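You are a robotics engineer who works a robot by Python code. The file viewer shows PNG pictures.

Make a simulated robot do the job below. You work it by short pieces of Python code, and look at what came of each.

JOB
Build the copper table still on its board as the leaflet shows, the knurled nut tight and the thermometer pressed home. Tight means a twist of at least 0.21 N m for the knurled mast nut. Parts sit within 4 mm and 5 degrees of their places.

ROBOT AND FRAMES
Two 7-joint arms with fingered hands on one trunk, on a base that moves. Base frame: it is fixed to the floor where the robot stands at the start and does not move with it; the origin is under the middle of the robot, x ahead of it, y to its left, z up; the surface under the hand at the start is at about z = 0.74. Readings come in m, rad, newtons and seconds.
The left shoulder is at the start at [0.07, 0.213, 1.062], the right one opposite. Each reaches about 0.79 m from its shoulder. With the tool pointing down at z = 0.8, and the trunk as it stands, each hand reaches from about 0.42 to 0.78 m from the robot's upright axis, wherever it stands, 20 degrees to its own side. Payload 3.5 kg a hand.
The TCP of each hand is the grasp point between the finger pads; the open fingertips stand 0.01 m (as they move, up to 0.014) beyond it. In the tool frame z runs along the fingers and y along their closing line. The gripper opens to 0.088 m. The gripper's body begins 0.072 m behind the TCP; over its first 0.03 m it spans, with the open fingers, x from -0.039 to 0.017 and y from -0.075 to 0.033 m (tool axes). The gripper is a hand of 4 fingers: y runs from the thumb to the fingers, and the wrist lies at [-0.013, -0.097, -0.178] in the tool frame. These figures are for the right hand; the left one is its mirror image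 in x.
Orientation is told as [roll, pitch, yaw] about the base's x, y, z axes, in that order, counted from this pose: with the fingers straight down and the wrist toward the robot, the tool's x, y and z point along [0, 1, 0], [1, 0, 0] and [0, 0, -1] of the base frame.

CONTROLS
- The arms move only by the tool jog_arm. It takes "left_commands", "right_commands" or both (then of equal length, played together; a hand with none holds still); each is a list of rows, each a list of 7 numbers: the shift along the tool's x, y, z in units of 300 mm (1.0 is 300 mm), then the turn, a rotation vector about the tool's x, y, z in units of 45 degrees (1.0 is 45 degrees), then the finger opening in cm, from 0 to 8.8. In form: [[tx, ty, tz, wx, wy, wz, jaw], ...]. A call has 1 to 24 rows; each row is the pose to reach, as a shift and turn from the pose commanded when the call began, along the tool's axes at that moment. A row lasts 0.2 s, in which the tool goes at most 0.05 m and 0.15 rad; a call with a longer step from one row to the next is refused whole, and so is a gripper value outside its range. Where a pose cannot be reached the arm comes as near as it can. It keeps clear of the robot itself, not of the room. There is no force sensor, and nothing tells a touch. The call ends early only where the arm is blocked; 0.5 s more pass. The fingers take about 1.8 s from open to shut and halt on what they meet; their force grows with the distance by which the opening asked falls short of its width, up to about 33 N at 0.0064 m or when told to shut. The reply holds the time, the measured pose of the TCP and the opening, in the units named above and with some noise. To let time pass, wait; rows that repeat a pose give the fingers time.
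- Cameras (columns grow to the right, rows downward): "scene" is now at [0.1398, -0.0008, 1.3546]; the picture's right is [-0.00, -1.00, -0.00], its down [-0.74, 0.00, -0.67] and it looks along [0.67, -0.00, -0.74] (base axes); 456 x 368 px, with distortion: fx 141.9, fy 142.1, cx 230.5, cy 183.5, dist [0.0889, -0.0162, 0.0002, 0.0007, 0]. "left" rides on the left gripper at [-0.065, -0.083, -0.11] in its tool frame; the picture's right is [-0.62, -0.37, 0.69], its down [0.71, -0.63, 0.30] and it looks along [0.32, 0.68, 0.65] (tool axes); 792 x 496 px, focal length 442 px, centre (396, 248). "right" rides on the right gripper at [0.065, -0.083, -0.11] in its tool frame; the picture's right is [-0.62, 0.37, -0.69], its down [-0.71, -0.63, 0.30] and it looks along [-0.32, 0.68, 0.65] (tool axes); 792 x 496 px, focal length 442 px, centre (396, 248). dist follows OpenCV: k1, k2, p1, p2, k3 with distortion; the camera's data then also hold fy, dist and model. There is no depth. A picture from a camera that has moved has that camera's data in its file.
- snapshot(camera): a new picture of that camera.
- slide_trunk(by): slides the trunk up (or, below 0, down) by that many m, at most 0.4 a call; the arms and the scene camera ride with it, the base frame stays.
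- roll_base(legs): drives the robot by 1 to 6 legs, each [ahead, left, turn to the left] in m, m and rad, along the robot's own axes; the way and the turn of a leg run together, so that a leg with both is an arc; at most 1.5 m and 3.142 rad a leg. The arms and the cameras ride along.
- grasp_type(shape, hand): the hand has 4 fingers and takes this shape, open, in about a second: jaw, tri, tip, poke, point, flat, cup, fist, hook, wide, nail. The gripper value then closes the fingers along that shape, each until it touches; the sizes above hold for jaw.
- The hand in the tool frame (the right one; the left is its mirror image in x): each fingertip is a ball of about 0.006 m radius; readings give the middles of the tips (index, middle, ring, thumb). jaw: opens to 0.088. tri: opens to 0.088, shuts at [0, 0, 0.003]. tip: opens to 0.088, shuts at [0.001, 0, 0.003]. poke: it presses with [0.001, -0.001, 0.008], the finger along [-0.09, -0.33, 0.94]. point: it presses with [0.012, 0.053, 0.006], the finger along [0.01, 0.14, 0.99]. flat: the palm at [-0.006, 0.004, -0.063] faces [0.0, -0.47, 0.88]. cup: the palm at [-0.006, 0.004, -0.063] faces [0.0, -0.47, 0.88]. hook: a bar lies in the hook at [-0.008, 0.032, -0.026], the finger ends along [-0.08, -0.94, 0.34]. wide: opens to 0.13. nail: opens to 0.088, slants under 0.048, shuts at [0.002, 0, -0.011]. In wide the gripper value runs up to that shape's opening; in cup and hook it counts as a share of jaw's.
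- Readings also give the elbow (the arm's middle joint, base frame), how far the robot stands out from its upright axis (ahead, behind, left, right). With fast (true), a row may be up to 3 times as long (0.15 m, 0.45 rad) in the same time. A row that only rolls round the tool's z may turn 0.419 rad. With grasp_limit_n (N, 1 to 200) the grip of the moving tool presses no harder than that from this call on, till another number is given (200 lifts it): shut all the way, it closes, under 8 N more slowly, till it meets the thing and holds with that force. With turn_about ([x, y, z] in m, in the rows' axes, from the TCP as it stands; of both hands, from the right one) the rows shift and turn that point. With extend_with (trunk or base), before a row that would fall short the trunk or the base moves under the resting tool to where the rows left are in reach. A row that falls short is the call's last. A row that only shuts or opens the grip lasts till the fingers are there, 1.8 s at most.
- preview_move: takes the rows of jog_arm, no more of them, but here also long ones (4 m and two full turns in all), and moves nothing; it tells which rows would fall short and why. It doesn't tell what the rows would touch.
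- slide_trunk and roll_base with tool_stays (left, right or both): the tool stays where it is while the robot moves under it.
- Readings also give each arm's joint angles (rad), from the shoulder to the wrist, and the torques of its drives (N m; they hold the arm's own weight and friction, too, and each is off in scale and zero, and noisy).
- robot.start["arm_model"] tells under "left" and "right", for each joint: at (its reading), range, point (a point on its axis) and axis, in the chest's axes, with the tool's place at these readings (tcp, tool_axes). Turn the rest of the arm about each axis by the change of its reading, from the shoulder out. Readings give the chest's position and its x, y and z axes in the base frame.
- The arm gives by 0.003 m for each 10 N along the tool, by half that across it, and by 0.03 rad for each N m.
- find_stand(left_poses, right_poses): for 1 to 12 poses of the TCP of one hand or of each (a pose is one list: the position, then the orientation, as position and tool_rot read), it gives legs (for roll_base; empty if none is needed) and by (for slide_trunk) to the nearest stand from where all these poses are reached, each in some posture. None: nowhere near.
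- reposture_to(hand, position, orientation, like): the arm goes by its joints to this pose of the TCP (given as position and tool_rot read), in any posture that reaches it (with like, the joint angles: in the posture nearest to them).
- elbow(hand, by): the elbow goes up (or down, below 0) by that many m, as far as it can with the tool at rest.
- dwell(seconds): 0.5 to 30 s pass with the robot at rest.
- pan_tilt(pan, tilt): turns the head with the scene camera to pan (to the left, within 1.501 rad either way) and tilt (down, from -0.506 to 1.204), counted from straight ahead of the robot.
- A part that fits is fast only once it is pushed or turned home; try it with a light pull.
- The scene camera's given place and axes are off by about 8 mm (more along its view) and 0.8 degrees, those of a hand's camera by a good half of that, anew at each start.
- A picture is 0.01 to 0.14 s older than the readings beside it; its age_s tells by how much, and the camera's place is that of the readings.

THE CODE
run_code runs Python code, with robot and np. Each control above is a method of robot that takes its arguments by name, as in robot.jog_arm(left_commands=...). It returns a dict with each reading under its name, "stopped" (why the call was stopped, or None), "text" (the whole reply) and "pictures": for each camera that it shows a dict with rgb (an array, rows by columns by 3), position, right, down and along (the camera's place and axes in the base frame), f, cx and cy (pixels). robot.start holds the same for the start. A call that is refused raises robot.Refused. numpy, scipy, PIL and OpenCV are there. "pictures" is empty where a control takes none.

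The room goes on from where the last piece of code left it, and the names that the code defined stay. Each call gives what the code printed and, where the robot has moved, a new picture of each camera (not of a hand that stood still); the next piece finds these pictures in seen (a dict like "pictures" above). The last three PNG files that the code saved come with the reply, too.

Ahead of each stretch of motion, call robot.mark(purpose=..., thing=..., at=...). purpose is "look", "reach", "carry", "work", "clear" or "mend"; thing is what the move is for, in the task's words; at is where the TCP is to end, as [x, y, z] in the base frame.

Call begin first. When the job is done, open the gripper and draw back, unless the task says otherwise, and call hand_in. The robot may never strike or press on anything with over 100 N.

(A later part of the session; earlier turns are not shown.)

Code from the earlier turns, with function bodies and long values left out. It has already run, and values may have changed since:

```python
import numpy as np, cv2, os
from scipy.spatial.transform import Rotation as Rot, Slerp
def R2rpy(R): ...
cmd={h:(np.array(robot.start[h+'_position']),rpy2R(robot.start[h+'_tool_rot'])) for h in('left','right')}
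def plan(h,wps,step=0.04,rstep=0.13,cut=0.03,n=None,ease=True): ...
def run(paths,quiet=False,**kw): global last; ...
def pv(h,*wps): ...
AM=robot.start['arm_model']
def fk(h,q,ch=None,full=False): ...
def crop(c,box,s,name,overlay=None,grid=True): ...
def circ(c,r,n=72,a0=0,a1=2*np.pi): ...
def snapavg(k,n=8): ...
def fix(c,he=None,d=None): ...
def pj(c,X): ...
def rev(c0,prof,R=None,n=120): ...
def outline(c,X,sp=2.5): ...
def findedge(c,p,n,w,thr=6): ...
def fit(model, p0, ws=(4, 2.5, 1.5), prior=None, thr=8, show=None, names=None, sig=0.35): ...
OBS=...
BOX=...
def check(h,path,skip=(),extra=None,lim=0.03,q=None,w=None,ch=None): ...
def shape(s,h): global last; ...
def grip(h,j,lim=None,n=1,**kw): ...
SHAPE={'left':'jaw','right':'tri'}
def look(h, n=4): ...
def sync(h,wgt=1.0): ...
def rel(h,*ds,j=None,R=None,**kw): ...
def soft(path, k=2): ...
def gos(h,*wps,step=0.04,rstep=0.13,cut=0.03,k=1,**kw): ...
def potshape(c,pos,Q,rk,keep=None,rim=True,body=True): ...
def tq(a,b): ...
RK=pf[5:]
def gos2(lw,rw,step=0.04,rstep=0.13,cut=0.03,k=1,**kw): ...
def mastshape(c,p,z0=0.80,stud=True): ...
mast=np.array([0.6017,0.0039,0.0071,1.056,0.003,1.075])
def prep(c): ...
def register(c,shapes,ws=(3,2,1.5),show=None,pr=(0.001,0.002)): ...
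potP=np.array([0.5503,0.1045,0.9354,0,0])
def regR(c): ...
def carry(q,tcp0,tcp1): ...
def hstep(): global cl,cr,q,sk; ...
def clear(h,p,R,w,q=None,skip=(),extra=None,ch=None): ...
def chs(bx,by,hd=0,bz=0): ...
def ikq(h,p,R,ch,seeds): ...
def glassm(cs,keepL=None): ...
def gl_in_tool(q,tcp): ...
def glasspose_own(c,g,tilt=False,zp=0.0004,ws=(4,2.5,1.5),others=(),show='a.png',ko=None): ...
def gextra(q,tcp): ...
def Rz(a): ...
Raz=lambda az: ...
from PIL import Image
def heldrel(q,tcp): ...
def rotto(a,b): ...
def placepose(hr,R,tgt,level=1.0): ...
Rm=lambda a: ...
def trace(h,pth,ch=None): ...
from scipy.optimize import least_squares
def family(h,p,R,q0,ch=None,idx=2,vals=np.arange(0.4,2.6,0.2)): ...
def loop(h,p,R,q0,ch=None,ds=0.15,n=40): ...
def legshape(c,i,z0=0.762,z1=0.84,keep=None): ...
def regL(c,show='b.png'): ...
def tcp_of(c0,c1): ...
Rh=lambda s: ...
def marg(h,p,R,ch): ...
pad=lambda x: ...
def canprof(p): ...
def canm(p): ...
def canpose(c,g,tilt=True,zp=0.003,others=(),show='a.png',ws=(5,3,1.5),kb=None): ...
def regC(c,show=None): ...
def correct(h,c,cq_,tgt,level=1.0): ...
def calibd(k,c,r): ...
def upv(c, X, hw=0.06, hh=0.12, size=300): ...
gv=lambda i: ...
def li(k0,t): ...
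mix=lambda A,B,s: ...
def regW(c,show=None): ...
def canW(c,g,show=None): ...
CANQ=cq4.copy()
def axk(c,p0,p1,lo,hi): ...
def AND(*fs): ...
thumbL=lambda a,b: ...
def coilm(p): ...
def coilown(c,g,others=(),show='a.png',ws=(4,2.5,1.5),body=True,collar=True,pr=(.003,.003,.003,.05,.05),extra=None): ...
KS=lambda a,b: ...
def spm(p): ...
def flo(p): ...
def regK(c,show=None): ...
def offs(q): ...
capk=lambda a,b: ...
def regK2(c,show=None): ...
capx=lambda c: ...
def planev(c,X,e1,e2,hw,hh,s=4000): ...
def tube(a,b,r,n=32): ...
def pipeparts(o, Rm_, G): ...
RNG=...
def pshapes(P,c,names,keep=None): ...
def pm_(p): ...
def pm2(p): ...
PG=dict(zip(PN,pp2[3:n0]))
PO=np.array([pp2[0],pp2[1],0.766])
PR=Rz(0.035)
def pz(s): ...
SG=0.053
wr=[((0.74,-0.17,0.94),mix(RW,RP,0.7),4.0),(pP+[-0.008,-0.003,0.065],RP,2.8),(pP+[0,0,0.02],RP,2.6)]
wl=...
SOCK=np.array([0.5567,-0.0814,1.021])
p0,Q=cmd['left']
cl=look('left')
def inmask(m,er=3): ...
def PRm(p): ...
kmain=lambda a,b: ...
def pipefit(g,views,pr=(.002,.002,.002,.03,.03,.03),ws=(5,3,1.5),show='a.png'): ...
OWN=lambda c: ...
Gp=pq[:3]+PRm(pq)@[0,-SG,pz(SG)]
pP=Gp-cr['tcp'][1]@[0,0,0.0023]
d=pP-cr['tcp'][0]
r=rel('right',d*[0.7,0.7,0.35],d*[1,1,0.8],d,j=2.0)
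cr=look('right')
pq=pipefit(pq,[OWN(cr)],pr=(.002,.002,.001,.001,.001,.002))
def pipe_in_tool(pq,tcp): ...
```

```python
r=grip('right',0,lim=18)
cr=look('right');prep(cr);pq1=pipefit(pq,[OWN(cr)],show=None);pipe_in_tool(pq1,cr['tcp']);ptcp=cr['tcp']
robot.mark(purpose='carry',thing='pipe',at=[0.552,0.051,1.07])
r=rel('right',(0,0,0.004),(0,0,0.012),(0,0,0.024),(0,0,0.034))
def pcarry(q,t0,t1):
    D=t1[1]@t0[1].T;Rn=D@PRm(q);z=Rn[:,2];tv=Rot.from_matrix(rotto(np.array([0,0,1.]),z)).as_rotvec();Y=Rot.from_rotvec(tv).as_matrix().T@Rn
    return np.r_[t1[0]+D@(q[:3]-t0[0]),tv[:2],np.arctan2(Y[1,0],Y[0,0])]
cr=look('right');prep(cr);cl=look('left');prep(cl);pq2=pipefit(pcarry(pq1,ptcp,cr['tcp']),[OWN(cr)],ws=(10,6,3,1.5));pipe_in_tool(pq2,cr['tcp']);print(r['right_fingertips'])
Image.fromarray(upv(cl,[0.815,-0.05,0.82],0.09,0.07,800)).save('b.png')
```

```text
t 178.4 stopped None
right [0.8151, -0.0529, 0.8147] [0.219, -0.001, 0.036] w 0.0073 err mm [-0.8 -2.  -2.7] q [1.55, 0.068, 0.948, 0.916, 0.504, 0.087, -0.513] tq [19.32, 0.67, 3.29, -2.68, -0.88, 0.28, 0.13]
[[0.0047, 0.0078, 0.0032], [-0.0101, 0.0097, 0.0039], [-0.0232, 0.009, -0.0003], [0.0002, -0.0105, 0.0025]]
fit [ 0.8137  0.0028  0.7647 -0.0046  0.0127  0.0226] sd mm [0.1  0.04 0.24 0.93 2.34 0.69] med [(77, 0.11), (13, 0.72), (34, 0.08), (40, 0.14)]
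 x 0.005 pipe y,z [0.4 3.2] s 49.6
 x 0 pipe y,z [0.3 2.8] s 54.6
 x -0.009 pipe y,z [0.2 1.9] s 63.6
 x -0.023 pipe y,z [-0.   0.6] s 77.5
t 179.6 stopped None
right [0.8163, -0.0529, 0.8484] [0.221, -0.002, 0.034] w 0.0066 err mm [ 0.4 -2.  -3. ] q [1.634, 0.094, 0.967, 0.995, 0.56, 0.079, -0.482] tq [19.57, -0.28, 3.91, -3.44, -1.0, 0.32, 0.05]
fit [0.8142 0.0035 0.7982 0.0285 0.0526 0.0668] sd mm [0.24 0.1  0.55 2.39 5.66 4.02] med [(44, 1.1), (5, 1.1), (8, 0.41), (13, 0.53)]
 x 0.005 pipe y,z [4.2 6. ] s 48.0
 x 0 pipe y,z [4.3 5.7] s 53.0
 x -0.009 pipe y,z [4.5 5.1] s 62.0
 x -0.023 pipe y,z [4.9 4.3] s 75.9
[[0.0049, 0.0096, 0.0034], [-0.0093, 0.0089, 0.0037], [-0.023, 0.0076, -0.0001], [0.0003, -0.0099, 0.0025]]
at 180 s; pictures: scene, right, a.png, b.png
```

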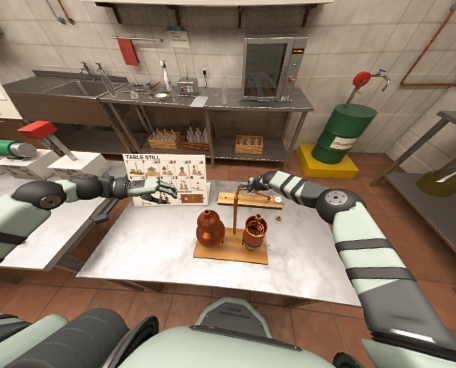

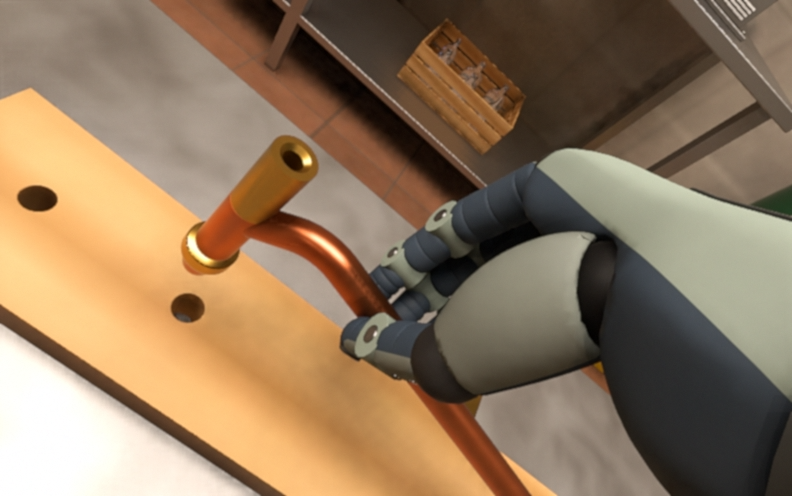

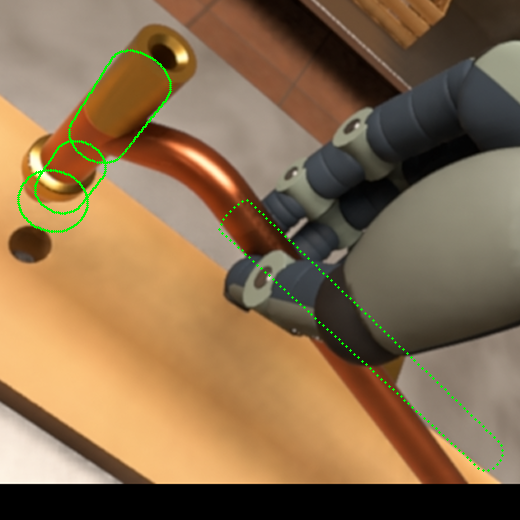

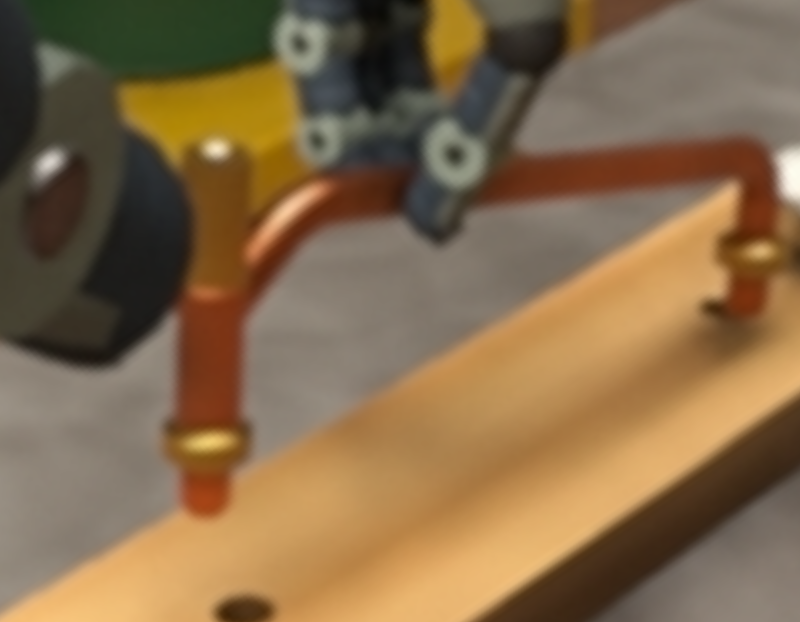

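```python
def upv_px(c,X,hw,hh,size,pts):
    X=np.array(X);d=X-c['position'];d/=np.linalg.norm(d);r=np.cross(d,[0,0,1.]);r/=np.linalg.norm(r);u=np.cross(r,d);W=size;H=int(size*hh/hw)
    return pj(c,[X+(-hw+2*hw*x/(W-1))*r+(hh-2*hh*y/(H-1))*u for x,y in pts])
def regWL(c,show=None):
    Qc=tq(*CANQ[3:5])
    return register(c,lambda c:mastshape(c,mast,1.0)+[(c,rev([0.550,0.1037],[(1.008,0.0107),(1.020,0.0107)]),axk(c,[0.55,0.1,0.9],[0.55,0.1,1.0],-0.3,1.1)),(c,rev(SOCK,[(0,0.0108),(-0.021,0.0108)]),axk(c,SOCK-[0,0,.1],SOCK,-0.3,1.1)),(c,rev(CANQ[:3],[(0.1018,0.0433),(0.1045,0.0433)],Qc),lambda a,b:(b[:,1]<-0.1)&(b[:,0]<0.5))]+potshape(c,potP[:3],np.eye(3),RK,lambda a,b:(b[:,1]>0.3)&(a[:,0]<780),rim=False),show=show,pr=(0.002,0.003))
clr=regWL(cl,'c.png');prep(clr)
uL=upv_px(cl,[0.815,-0.05,0.82],0.09,0.07,800,[(216,150),(207,445),(750,255),(205,508),(745,310)])
def res(p):
    T=lambda X:np.atleast_2d(X)@PRm(p).T+p[:3];L=PG['L']
    a=(pj(clr,T([[0,0,PG['hw']],[0,0,0.002],[0,-L,0.002],[0,0,-p[6]],[0,-L,-p[6]]]))-uL).ravel()*2
    b=(pj(cr,T([[0,0,PG['hw']],[0,0,0.003]]))-[[293,155],[210,247]]).ravel()
    u=pj(cr,T([[0,-0.04,PG['z1']],[0,-0.16,PG['z2']]]));n=np.array([[0,1],[-1,0]])@(u[1]-u[0]);n/=np.linalg.norm(n)
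    return np.r_[a,b,(np.array([[360,294],[513,493]])-u[0])@n]
o=least_squares(res,np.r_[pq2,0.015]);print(o.x,o.fun.round(1))
kmain=lambda a,b:((a[:,0]<365)&(a[:,1]<312))|((a[:,1]>425)&(a[:,1]<490))
LW=lambda c:(c,['well','left','colL','colR','main','right'],None)
pq2=pipefit(o.x[:6],[OWN(cr),LW(clr)],ws=(4,2.5,1.5));pipe_in_tool(pq2,cr['tcp']);print(np.degrees(pq2[3:]))
```

```text
fit [ 0.0007  0.0001  0.0009  0.0003 -0.0015  0.0023] sd mm [0.19 0.18 0.15 0.47 0.54 0.37] med [(53, 0.65), (12, 1.1), (34, 0.67), (30, 0.34), (39, 0.21), (42, 0.29)]
[ 0.8173  0.0087  0.809   0.1215  0.0239 -0.055   0.0132] [ 1.3  0.3 -0.6 -0.1  1.4 -0.6 -0.5  0.2  0.8 -0.3 -0.1  0.8 -0.9 -0.9 -0.7 -1.4]
fit [ 0.8176  0.008   0.8081  0.1191  0.0376 -0.0683] sd mm [0.07 0.03 0.1  0.55 1.67 0.54] med [(82, 0.33), (15, 0.51), (32, 0.31), (41, 0.27), (21, 0.5), (11, 0.13), (9, 0.21), (5, 0.82), (47, 0.62), (5, 2.01)]
 x 0.005 pipe y,z [0.1 0.8] s 49.9
 x 0 pipe y,z [-0.4  0.9] s 54.9
 x -0.009 pipe y,z [-1.4  1.1] s 63.9
 x -0.023 pipe y,z [-2.9  1.5] s 77.8
[ 6.8227  2.1557 -3.911 ]
at 180 s; pictures: c.png, a.png
```

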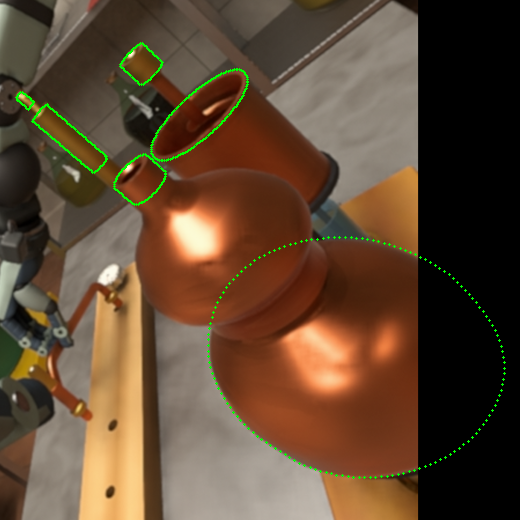

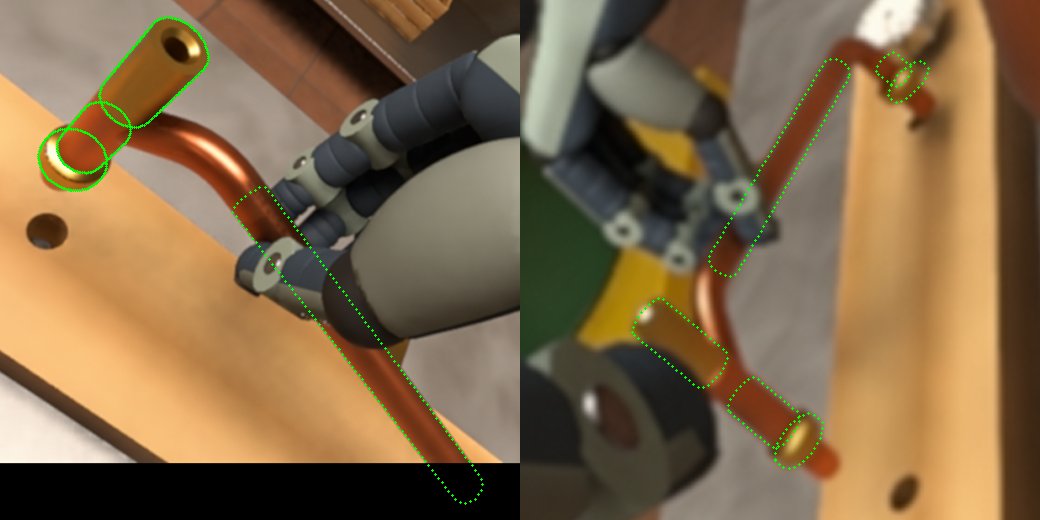

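```python
def pcorrect(c,q,o,Rd,level=1.0):
    dR=Rot.from_rotvec(level*Rot.from_matrix(Rd@PRm(q).T).as_rotvec()).as_matrix();pm=c['tcp'][0];p0,Q=cmd['right'];piv=q[:3]
    return p0+(dR@(pm-piv)+piv-pm)+(np.array(o)-piv),dR@Q
def prel(q,tcp):
    p,R=tcp;return R.T@(q[:3]-p),R.T@PRm(q)
pr2=prel(pq2,cr['tcp']);ptcp=cr['tcp']
p1,R1=pcorrect(cr,pq2,[0.80,0.003,0.865],PR)
print(p1,R2rpy(R1))
r=gos('right',(p1,R1))
cr=look('right');prep(cr);cl=look('left');clr=regWL(cl);prep(clr)
pq3=pipefit(pcarry(pq2,ptcp,cr['tcp']),[OWN(cr),LW(clr)],ws=(8,5,2.5,1.5));pipe_in_tool(pq3,cr['tcp']);print(np.degrees(pq3[3:]),r['right_fingertips'])
pr3=prel(pq3,cr['tcp']);print('turn in the hand',np.degrees(Rot.from_matrix(pr3[1]@pr2[1].T).as_rotvec()))
```

```text
[ 0.8022 -0.0506  0.9151] [ 0.0996 -0.0334  0.1403]
t 180.6 stopped None
right [0.8026, -0.0523, 0.9135] [0.095, -0.033, 0.138] w 0.0066 err mm [ 0.4 -1.7 -1.6] q [1.81, 0.12, 0.983, 1.175, 0.682, 0.103, -0.522] tq [19.88, 1.24, 4.49, -3.27, -0.87, 0.37, 0.05]
fit [ 0.0005  0.0002  0.0008  0.0005 -0.0017  0.001 ] sd mm [0.2  0.19 0.16 0.5  0.55 0.4 ] med [(54, 0.41), (8, 0.66), (33, 0.81), (31, 0.46), (40, 0.12), (42, 0.34)]
fit [ 0.8007  0.0032  0.8653  0.0049 -0.0363  0.0366] sd mm [0.1  0.05 0.11 0.82 2.05 0.84] med [(66, 0.58), (12, 1.17), (16, 1.4), (43, 0.3), (21, 0.37), (12, 0.2), (9, 0.85), (5, 0.46), (43, 0.87), (2, 1.79)]
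 x 0.005 pipe y,z [-0.6  1. ] s 49.8
 x 0 pipe y,z [-1.1  1.2] s 54.7
 x -0.009 pipe y,z [-2.   1.5] s 63.7
 x -0.023 pipe y,z [-3.4  2. ] s 77.7
[ 0.2831 -2.0811  2.095 ] [[0.005, 0.0092, 0.0032], [-0.0089, 0.0093, 0.0043], [-0.023, 0.0076, -0.0001], [0.0003, -0.0099, 0.0025]]
turn in the hand [-2.1251  0.3238 -0.449 ]
at 181 s; pictures: scene, right, a.png
```

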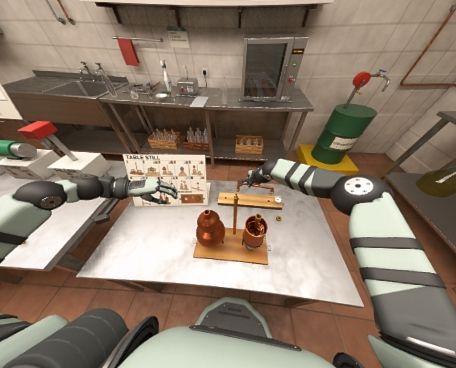

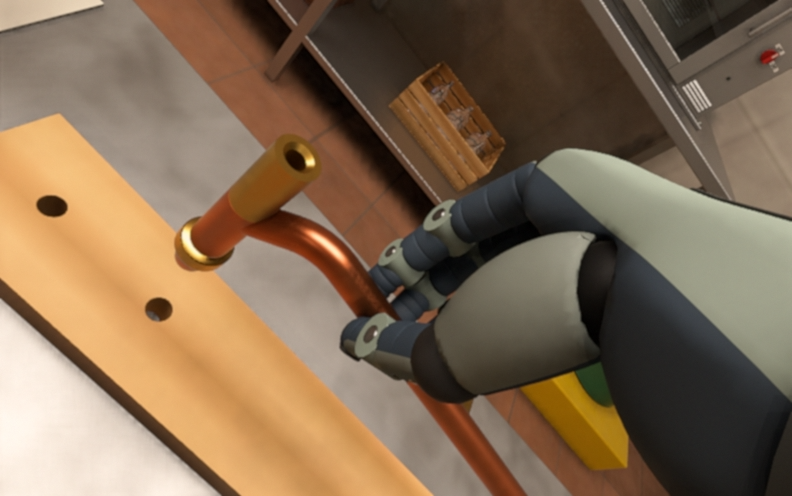

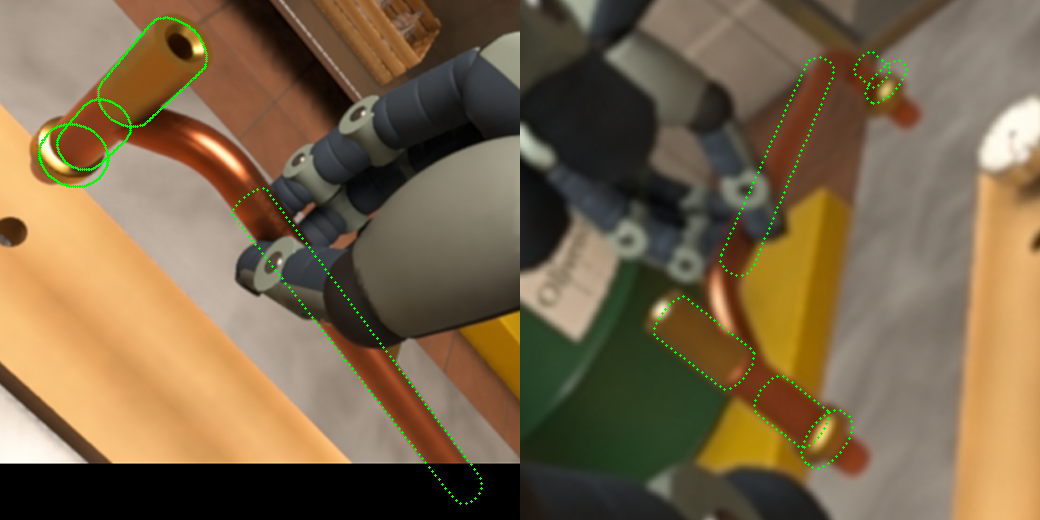

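```python
_pp0=pipeparts
PG['ls']=0.0135;PG['rs']=0.0052
def pipeparts(o,Rm_,G):
    P=_pp0(o,Rm_,G);T=lambda X:np.atleast_2d(X)@Rm_.T+o;L=G['L'];ls=G.get('ls',0.0135);rs=G.get('rs',0.0052)
    for n,y in(('spL',0),('spR',-L)): P[n]=(T(np.vstack([circ([0,y,-0.005],rs,32),circ([0,y,-ls+0.0015],rs,32),circ([0,y,-ls],rs-0.0012,32)])),T([[0,y,0],[0,y,0.07]]))
    P['bore']=(T(circ([0,0,G['hw']-0.001],0.0030,32)),None)
    return P
RNG.update(spL=(-1.1,0.2),spR=(-1.1,0.2))
def score(p,views):
    P=pipeparts(p[:3],PRm(p),PG);s=0;n=0
    for c,nm,kp in views:
        for c_,X,k in pshapes(P,c,nm,kp):
            a,b=outline(c,X)
            if k is not None: m=k(a,b);a,b=a[m],b[m]
            if len(a)==0: continue
            e,ok=findedge(c,a,b,2.0,4);s+=np.exp(-((e-a)[ok]**2).sum(1)/0.8).sum();n+=len(a)
    return s/n
import io,contextlib
def pipetrack(g,views,show='a.png',dirs=None):
    out=[]
    for dv in dirs or [(0,0,0),(0,.06,0),(0,-.06,0),(.03,0,0),(.03,-.06,0),(0,-.12,0)]:
        D=Rot.from_rotvec(dv).as_matrix();piv=g[:3]+PRm(g)@[0,-0.055,pz(0.055)];q=pcarry(g,(piv,np.eye(3)),(piv,D))
        with contextlib.redirect_stdout(io.StringIO()):
            q=pipefit(q,views,ws=(6,4,2.5),show=None,pr=(.005,.005,.005,.1,.1,.1));out.append((score(q,views),q))
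    out.sort(key=lambda a:-a[0]);print('scores',[round(a[0],2) for a in out])
    return pipefit(out[0][1],views,ws=(2.5,1.5),show=show,pr=(.005,.005,.005,.1,.1,.1))
LW=lambda c:(c,['well','left','colL','colR','main','spL','spR'],None)
pq3=pipetrack(pq3,[OWN(cr),LW(clr)]);pipe_in_tool(pq3,cr['tcp']);print(np.degrees(pq3[3:]))
pr3=prel(pq3,cr['tcp']);print('turn in the hand',np.degrees(Rot.from_matrix(pr3[1]@pr2[1].T).as_rotvec()))
```

```text
scores [np.float64(0.63), np.float64(0.57), np.float64(0.56), np.float64(0.46), np.float64(0.36), np.float64(0.3)]
fit [0.798  0.0053 0.8675 0.0427 0.0087 0.0652] sd mm [0.06 0.03 0.09 0.56 1.48 0.55] med [(83, 0.31), (16, 0.48), (37, 0.37), (44, 0.17), (23, 0.43), (13, 0.1), (9, 0.44), (6, 0.59), (42, 1.07), (10, 0.39), (8, 1.0)]
 x 0.005 pipe y,z [0.2 0.9] s 50.1
 x 0 pipe y,z [-0.2  1.3] s 55.1
 x -0.009 pipe y,z [-0.8  1.9] s 64.1
 x -0.023 pipe y,z [-1.9  3. ] s 78.0
[2.4491 0.4974 3.7331]
turn in the hand [ 0.2343  2.8823 -1.7763]
at 181 s; pictures: a.png
```

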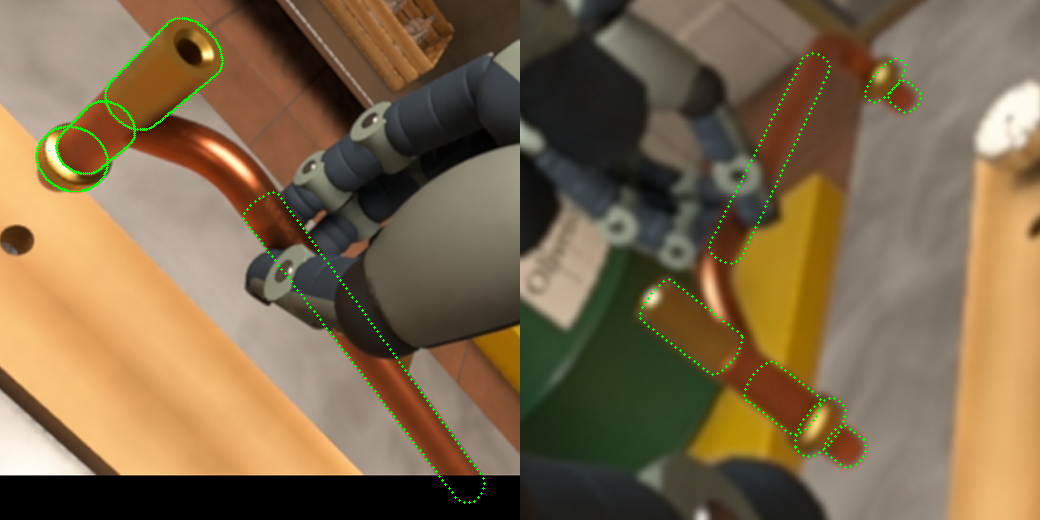

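```python
cr0=cr;r=robot.dwell(seconds=0.5);last=r
cr=look('right');prep(cr);cl=look('left');clr=regWL(cl);prep(clr)
pq4=pipetrack(pcarry(pq3,cr0['tcp'],cr['tcp']),[OWN(cr),LW(clr)],dirs=[(0,0,0),(.02,0,0),(0,.03,0)]);pipe_in_tool(pq4,cr['tcp']);print(np.degrees(pq4[3:]),r['right_fingertips'])
pr4=prel(pq4,cr['tcp']);print('turn in the hand',np.degrees(Rot.from_matrix(pr4[1]@pr3[1].T).as_rotvec()))
d=np.abs(cr['rgb'].astype(int)-cr0['rgb']).max(2);Image.fromarray(np.clip(d*4,0,255).astype(np.uint8)).save('b.png')
```

```text
fit [ 0.0007 -0.0001  0.0007  0.0003 -0.0019  0.0022] sd mm [0.19 0.18 0.14 0.46 0.53 0.37] med [(53, 0.58), (13, 1.16), (34, 0.58), (31, 0.38), (38, 0.16), (42, 0.31)]
scores [np.float64(0.62), np.float64(0.61), np.float64(0.61)]
fit [0.7981 0.0054 0.8676 0.0439 0.0114 0.0667] sd mm [0.06 0.03 0.1  0.71 1.53 0.65] med [(83, 0.29), (16, 0.37), (37, 0.37), (44, 0.23), (23, 0.39), (13, 0.11), (9, 0.57), (6, 0.94), (41, 1.32), (10, 0.55), (8, 1.07)]
 x 0.005 pipe y,z [0.5 1.2] s 50.1
 x 0 pipe y,z [0.2 1.6] s 55.1
 x -0.009 pipe y,z [-0.5  2.3] s 64.0
 x -0.023 pipe y,z [-1.6  3.4] s 78.0
[2.513  0.6542 3.8231] [[0.005, 0.0092, 0.0032], [-0.0089, 0.0093, 0.0043], [-0.023, 0.0076, -0.0001], [0.0003, -0.0099, 0.0025]]
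turn in the hand [ 0.2016  0.0587 -0.1049]
at 181 s; pictures: scene, a.png, b.png
```

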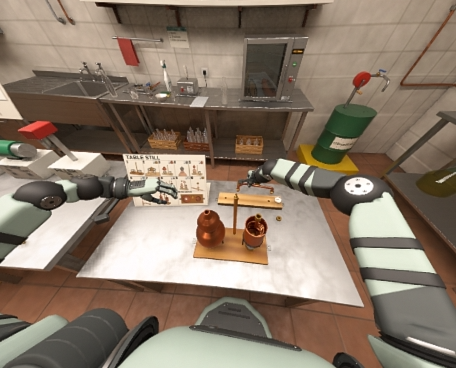

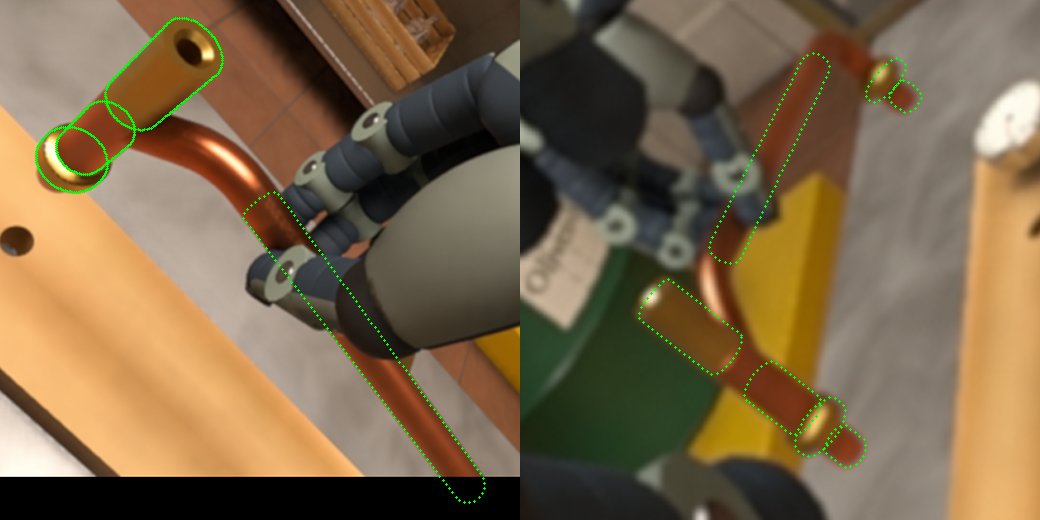

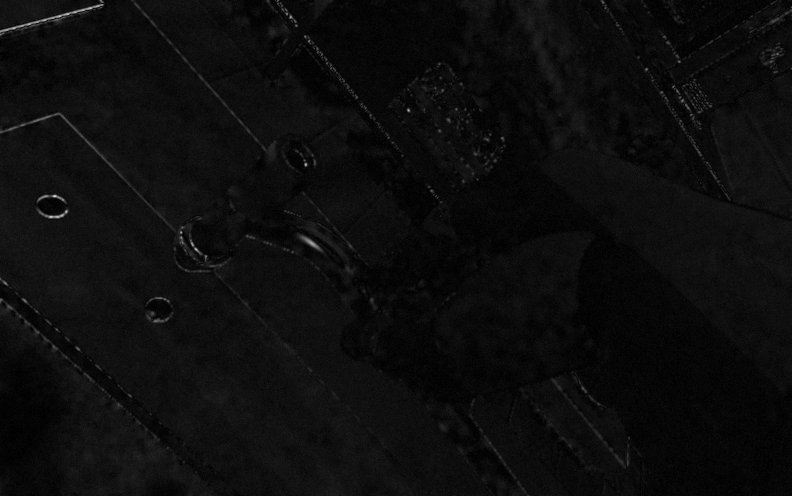

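```python
TO=np.array([0.5501,0.1037,1.0205]);TR=Rz(0.0355)
def pspheres(pr):
    o,Rm_=pr;S=[(0,0,z,0.0075) for z in(-0.007,0.01,0.03,0.06)]+[(0,-PG['L'],z,0.007) for z in(-0.007,0.01,0.025)]+[(0,-s,pz(s),0.0055) for s in np.arange(0.03,0.18,0.008)]+[(x,-s,0.038,0.002) for x in np.arange(0.01,0.063,0.005) for s in np.arange(0.089,0.117,0.0054)]
    S=np.array(S);return np.c_[S[:,:3]@Rm_.T+o,S[:,3]]
for k in('well',): OBS.pop(k,None)
BOX.pop('pipe',None)
pe=pspheres(pr4)
p1,R1=pcorrect(cr,pq4,TO+[0,0,0.03],TR)
wps=[((0.775,-0.03,1.0),R1),(p1+[0.13,-0.035,0.02],R1),(p1+[0.03,-0.003,0.016],R1),(p1,R1)]
pth=soft(plan('right',wps,0.022,0.05,0.025),2);print(len(pth))
check('right',pth,extra=pe,w=0.011,lim=0.04);pv('right',*wps,(p1-[0,0,0.035],R1))
P_=np.array([cmd['right'][0]]*2+[a[0] for a in pth]+[pth[-1][0]]);print('acc',(np.linalg.norm(np.diff(P_,2,axis=0),axis=1)/0.04).round(2))
```

```text
21
rows 21 ik err 0.0 limit margin 0.2 q end [ 2.43 -0.02  1.43  1.93  1.27 -0.08  0.33] [('mast', 12, 'held', 20), ('coiltop', 14, 'held', 20), ('helmtop', 17, 'held', 20)]
every row is in reach
right fingertips at the last pose, as now bent (base frame): [[0.56, 0.057, 1.061], [0.562, 0.042, 1.06], [0.562, 0.028, 1.063], [0.542, 0.05, 1.061]]
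acc [0.27 0.26 0.01 0.01 0.07 0.08 0.03 0.   0.   0.   0.   0.11 0.23 0.14 0.   0.02 0.07 0.15 0.37 0.08 0.05 0.03]
at 181 s; pictures: scene
```

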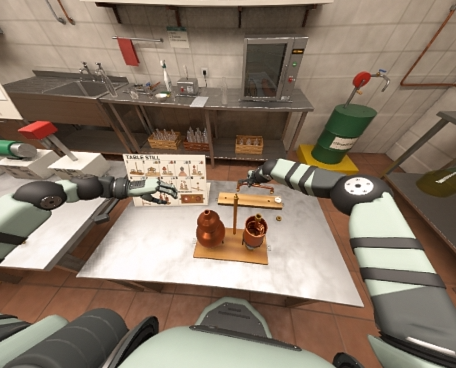

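```python
pq=pq4;ptcp=cr['tcp'];prp=pr4
wps=[((0.775,-0.03,1.0),R1),(p1+[0.14,-0.04,0.02],R1)]
r=run({'right':soft(plan('right',wps,0.022,0.05,0.025),2)},grasp_limit_n=25)
def pmeas(dirs=None,show='a.png',own=None,lw=None):
    global cr,cl,clr,pq,ptcp,prp
    cr=look('right');prep(cr);cl=look('left');clr=regWL(cl);prep(clr)
    q=pipetrack(pcarry(pq,ptcp,cr['tcp']),[(own or OWN)(cr),(lw or LW)(clr)],dirs=dirs,show=show);pipe_in_tool(q,cr['tcp']);print('pitch, roll, yaw',np.degrees(q[3:]),last['right_fingertips'])
    pr_=prel(q,cr['tcp']);print('turn in the hand',np.degrees(Rot.from_matrix(pr_[1]@prp[1].T).as_rotvec()));pq,ptcp,prp=q,cr['tcp'],pr_
pmeas()
```

```text
t 184.4 stopped None
right [0.6912, 0.0107, 1.1185] [0.047, -0.038, 0.11] w 0.0003 err mm [-0.8  1.  -2. ] q [2.262, 0.063, 1.297, 1.471, 1.19, -0.054, -0.211] tq [15.58, 3.81, 4.18, -4.09, -0.38, 0.51, -0.01]
fit [ 0.0006 -0.      0.0008  0.0004 -0.0015  0.0023] sd mm [0.18 0.17 0.15 0.47 0.53 0.37] med [(52, 0.66), (12, 1.17), (34, 0.57), (31, 0.45), (39, 0.15), (41, 0.26)]
scores [np.float64(0.19), np.float64(0.19), np.float64(0.19), np.float64(0.17), np.float64(0.16), np.float64(0.15)]
fit [ 0.6884  0.0676  1.0737  0.0149 -0.0189  0.0321] sd mm [0.08 0.05 0.08 0.82 1.62 0.89] med [(38, 0.8), (13, 0.63), (11, 0.48), (30, 0.69), (4, 0.27), (11, 1.06), (9, 0.18), (24, 1.06), (6, 0.67)]
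 x 0.005 pipe y,z [-0.9 -2.1] s 51.1
 x 0 pipe y,z [-1.3 -1.7] s 56.1
 x -0.009 pipe y,z [-2.  -0.8] s 65.1
 x -0.023 pipe y,z [-3.1  0.5] s 79.1
pitch, roll, yaw [ 0.8518 -1.0831  1.8376] [[0.0047, 0.0027, 0.0022], [-0.0087, 0.0014, 0.0012], [-0.0225, 0.0056, -0.0009], [-0.0015, 0.0017, -0.0014]]
turn in the hand [-1.2657  0.8871  0.3408]
at 184 s; pictures: scene, right, a.png
```

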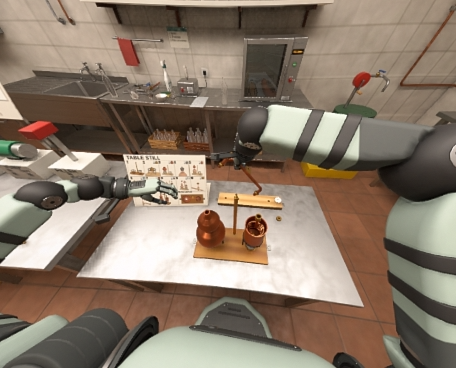

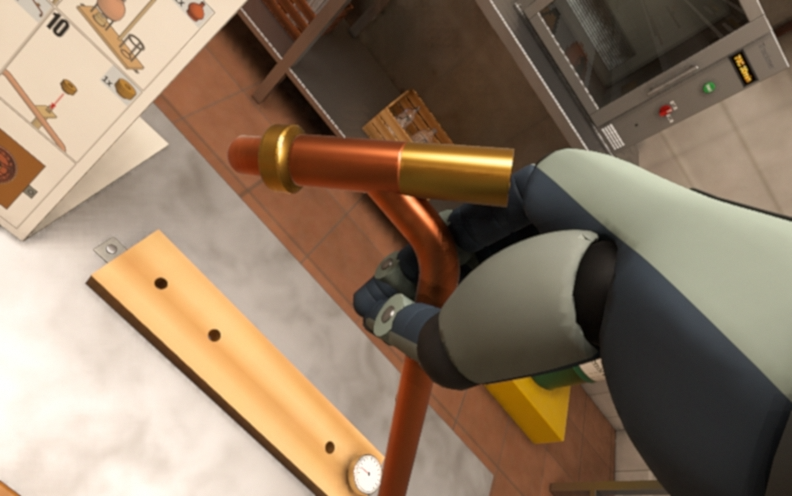

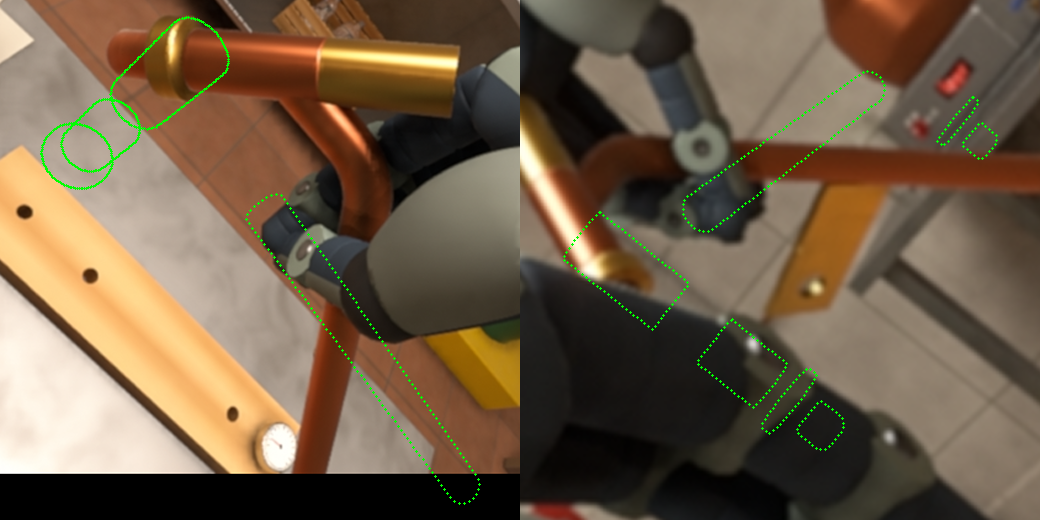

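```python
cl=look('left');clr=regWL(cl);prep(clr);cr=look('right');prep(cr);cs=fix(snapavg('scene',4))
crop(clr,(280,60,560,330),3.6,'a.png');crop(cs,(200,130,290,210),10,'b.png');Image.fromarray(cr['rgb']).save('c.png')
print(last['t'])
```

```text
fit [ 0.0007 -0.0001  0.0007  0.0003 -0.0016  0.0023] sd mm [0.18 0.17 0.15 0.46 0.52 0.36] med [(53, 0.52), (11, 1.15), (34, 0.47), (31, 0.46), (39, 0.16), (41, 0.28)]
184.4
at 184 s; pictures: a.png, b.png, c.png
```

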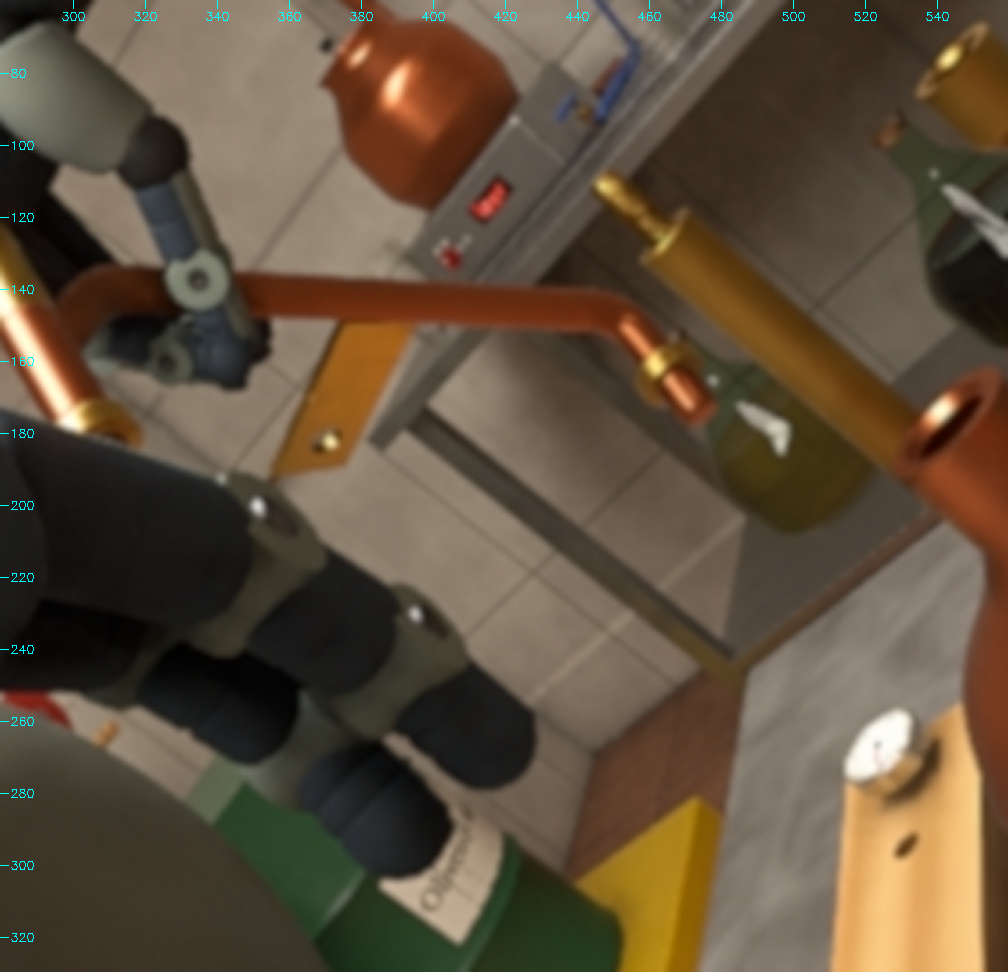

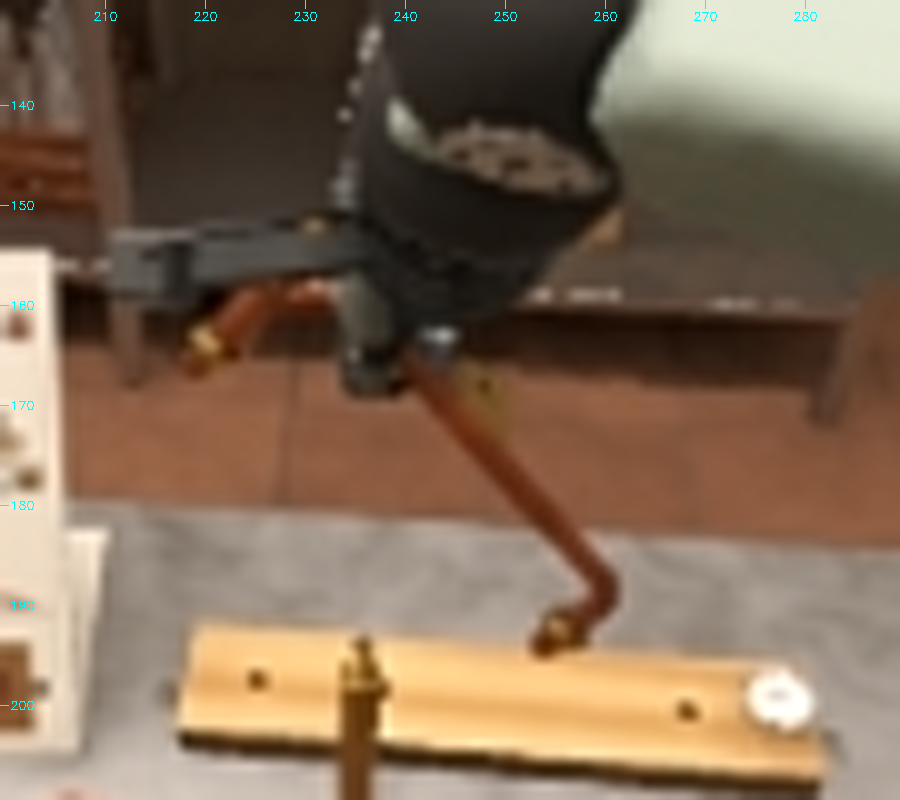

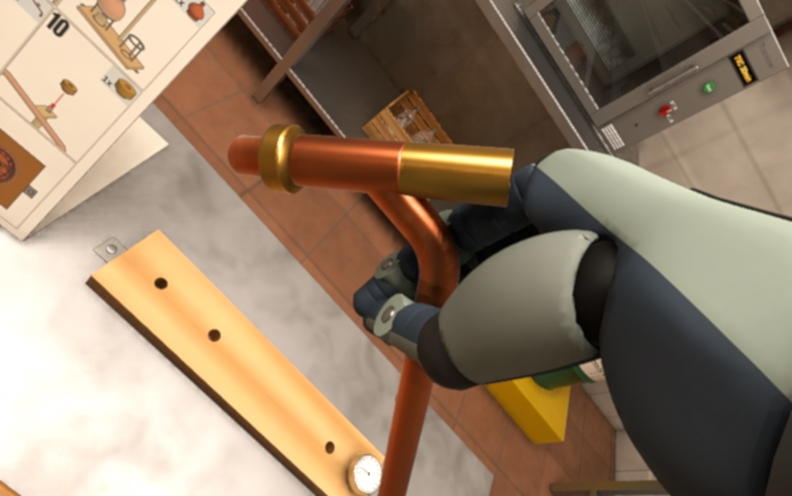

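```python
def res(p):
    T=lambda X:np.atleast_2d(X)@Rot.from_rotvec(p[3:6]).as_matrix().T+p[:3];L=PG['L']
    a=(pj(clr,T([[0,-L,0.002],[0,-L,-0.012],[PG['xh'],-PG['sh'],0.037],[0,0,0.002],[PG['xt'],-PG['s1'],0.037],[PG['xt'],-PG['s2'],0.037]]))-[[466,162],[474,173],[371,182],[309,179],[355,192],[375,188]]).ravel()*1.5
    b=(pj(cr,T([[0,0,PG['hw']],[0,0,0.0017],[0,0,-0.0135]]))-[[513,177],[281,158],[234,154]]).ravel()*0.7
    u=pj(cr,T([[0,-0.04,PG['z1']],[0,-0.16,PG['z2']]]));n=np.array([[0,1],[-1,0]])@(u[1]-u[0]);n/=np.linalg.norm(n)
    return np.r_[a,b,(np.array([[413,390],[395,493]])-u[0])@n*0.7]
o=least_squares(res,[0.70,0.07,1.13,0.7,0.2,0]);print(o.x,o.fun.round(1))
def toq(o_,Rn):
    tv=Rot.from_matrix(rotto(np.array([0,0,1.]),Rn[:,2])).as_rotvec();Y=Rot.from_rotvec(tv).as_matrix().T@Rn;return np.r_[o_,tv[:2],np.arctan2(Y[1,0],Y[0,0])]
q=toq(o.x[:3],Rot.from_rotvec(o.x[3:]).as_matrix())
OWN2=lambda c:(c,['well','left','colL','spL','main'],{'main':lambda a,b:(a[:,1]>395)&(a[:,1]<490),'well':lambda a,b:a[:,0]<505})
LW2=lambda c:(c,['colR','spR','main','tab','hole'],{'main':lambda a,b:a[:,0]>350})
pq=pipefit(q,[OWN2(cr),LW2(clr)],ws=(4,2.5,1.5),pr=(.005,.005,.005,.1,.1,.1));ptcp=cr['tcp'];prp=prel(pq,ptcp)
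print(np.degrees(pq[3:]),PRm(pq))
o_,Rm_=prp
for nm,X in(('well top',[0,0,PG['hw']]),('colL',[0,0,0]),('s30',[0,-.03,.0485]),('s40',[0,-.04,pz(.04)]),('s50',[0,-.05,pz(.05)]),('s60',[0,-.06,pz(.06)]),('s70',[0,-.07,pz(.07)]),('s80',[0,-.08,pz(.08)]),('s90',[0,-.09,pz(.09)]),('COM',[.004,-.075,.035]),('colR',[0,-.185,0])):
    print(nm,'tool',((o_+Rm_@X)*1e3).round(1),'world',(pq[:3]+PRm(pq)@X).round(4))
print(last['right_fingertips'],ptcp[0])
```

```text
[ 0.6903  0.0705  1.1275  0.6791  0.2044 -0.0799] [ 0.5  0.8  0.3 -1.8 -2.3 -1.3 -4.7  1.5 -0.9  0.1  0.9  1.8 -1.1  1.5 -0.9  1.2 -0.2  1.3 -1.6  1. ]
fit [ 0.6915  0.071   1.1271  0.6891  0.1653 -0.0835] sd mm [0.06 0.02 0.05 0.38 1.26 0.78] med [(81, 0.44), (49, 0.48), (38, 0.84), (36, 0.73), (54, 0.31), (7, 0.3), (8, 0.76), (65, 0.51), (35, 0.4), (8, 0.91)]
[39.481   9.4689 -4.7857] [[ 0.9789  0.1367  0.1518]
 [-0.01    0.7742 -0.6328]
 [-0.204   0.618   0.7593]]
well top tool [ 18.6  15.2 -58.5] world [0.7017 0.0281 1.1785]
colL tool [59.8  7.7 -5.3] world [0.6915 0.071  1.1271]
s30 tool [  6.8   5.7 -26.3] world [0.6947 0.017  1.1454]
s40 tool [ -1.6   3.4 -21.3] world [0.6935 0.0087 1.1399]
s50 tool [ -8.7   0.8 -14.5] world [0.6919 0.0018 1.1327]
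s60 tool [-15.7  -1.8  -7.8] world [ 0.6904 -0.0051  1.1256]
s70 tool [-22.7  -4.3  -1. ] world [ 0.6888 -0.0121  1.1184]
s80 tool [-29.8  -6.9   5.7] world [ 0.6872 -0.019   1.1112]
s90 tool [-36.8  -9.5  12.5] world [ 0.6857 -0.0259  1.1041]
COM tool [-20.7  -2.9  11. ] world [ 0.6904 -0.0093  1.1065]
colR tool [-85.  -37.5 100.6] world [ 0.6662 -0.0723  1.0128]
[[0.0047, 0.0027, 0.0022], [-0.0087, 0.0014, 0.0012], [-0.0225, 0.0056, -0.0009], [-0.0015, 0.0017, -0.0014]] [0.6906 0.011  1.1186]
at 184 s; pictures: a.png
```

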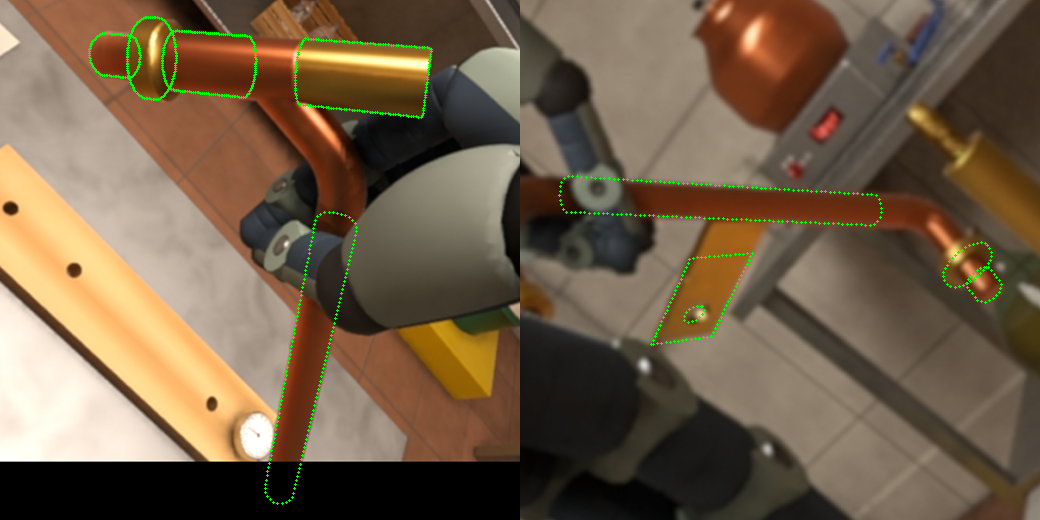

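```python
def handfor(prp,o,Rd):
    o_,Rm_=prp;R=Rd@Rm_.T;return np.array(o)-R@o_,R
pF,RF=handfor(prp,TO,TR);pK,RK_=handfor(prp,PO,PR);print(pF,R2rpy(RF),pK)
print('wrist',pF+RF@[-0.013,-0.097,-0.178],'cam',pF+RF@[0.065,-0.083,-0.11])
def margs(h,p,R,ch,q0s):
    lo,hi=np.array(AM[h]['range']).T;out=[]
    for q0 in q0s:
        def g(q):
            a,b=fk(h,q,ch);return np.r_[a-p,0.3*Rot.from_matrix(b@R.T).as_rotvec(),0.002*((q-(lo+hi)/2)/(hi-lo)*2)**3]
        o=least_squares(g,np.clip(q0,lo+.01,hi-.01),bounds=(lo,hi),max_nfev=40);q=o.x;out.append((np.linalg.norm(o.fun[:6]),np.minimum(q-lo,hi-q).min(),q))
    return min(out,key=lambda a:(a[0]>0.002)*(1+a[0])-a[1]*(a[0]<=0.002))
q0s=[np.array(last['right_joint angles']),[2.6,0.5,0.3,1.4,0.6,0.3,-0.5]]
for bx,by,hd in((0.148,-0.033,0),(0.148,0.1,0),(0.148,0.2,0),(0.148,0.3,0),(0.148,0.2,-0.3),(0.148,0.3,-0.3),(0.1,0.3,0),(0.148,0.4,0)):
    for bz in(0.1,0.2):
        o=[margs('right',p,R,chs(bx,by,hd,bz),q0s) for p,R in((pF,RF),(pF+[0,0,0.05],RF),(pF+[0.14,-0.02,0.05],RF),(pK,RK_))]
        print(bx,by,hd,bz,*[(f'{m:6.2f}' if e<0.002 else f'  x{e*1e3:3.0f}') for e,m,q in o],o[0][2].round(2))
```

```text
[0.5534 0.052  1.0519] [-0.6595 -0.1109  0.2838] [ 0.8165 -0.0477  0.7974]
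wrist [0.4174 0.1153 1.1888] cam [0.436  0.1415 1.0895]
0.148 -0.033 0 0.1   x 39   x 27   x 11   0.21 [ 2.48 -0.4   1.3   1.78  1.47 -0.08 -0.  ]
0.148 -0.033 0 0.2   x 64   x 52   x 14   x 30 [ 2.17 -0.4   1.18  1.8   1.47  0.18  0.08]
0.148 0.1 0 0.1   0.12   0.18   0.27   0.52 [ 2.67 -0.28  1.12  2.21  1.27 -0.06  0.23]
0.148 0.1 0 0.2   x  5   0.01   0.21   0.42 [ 2.26 -0.4   1.02  2.16  1.47  0.2   0.43]
0.148 0.2 0 0.1   0.01   0.05   0.39   0.70 [ 2.71 -0.05  0.94  2.5   1.2   0.15  0.24]
0.148 0.2 0 0.2   0.05   0.01   0.42   0.60 [ 2.36 -0.33  0.77  2.46  1.3   0.4   0.59]
0.148 0.3 0 0.1   x 29   x 18   0.37   0.88 [ 2.78  0.26  0.59  2.51  1.03  0.33 -0.17]
0.148 0.3 0 0.2   x 20   x 30   0.44   0.66 [ 2.35 -0.11  0.41  2.51  1.09  0.72  0.34]
0.148 0.2 -0.3 0.1   0.24   0.28   0.33   0.32 [ 2.59 -0.16  1.11  2.23  1.19  0.22 -0.03]
0.148 0.2 -0.3 0.2   0.04   0.13   0.30   x 31 [ 2.29 -0.36  0.96  2.19  1.29  0.46  0.19]
0.148 0.3 -0.3 0.1   0.14   0.18   0.49   0.44 [ 2.57  0.16  0.9   2.37  1.09  0.42 -0.27]
0.148 0.3 -0.3 0.2   0.18   0.14   0.54   x 33 [ 2.29 -0.07  0.73  2.33  1.13  0.71 -0.01]
0.1 0.3 0 0.1   0.06   0.10   0.48   0.74 [ 2.69  0.32  0.59  2.45  1.07  0.43 -0.24]
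0.1 0.3 0 0.2   0.10   0.06   0.59   x 20 [2.35 0.05 0.43 2.42 1.04 0.74 0.08]
0.148 0.4 0 0.1   x 20   x  9   0.36   0.96 [ 2.94  0.96  0.4   2.51  1.15  0.49 -0.81]
0.148 0.4 0 0.2   x 11   x 21   0.50   0.18 [ 2.55  0.84  0.2   2.51  0.81  0.98 -0.8 ]
at 184 s; pictures: none, as the robot has not moved
```

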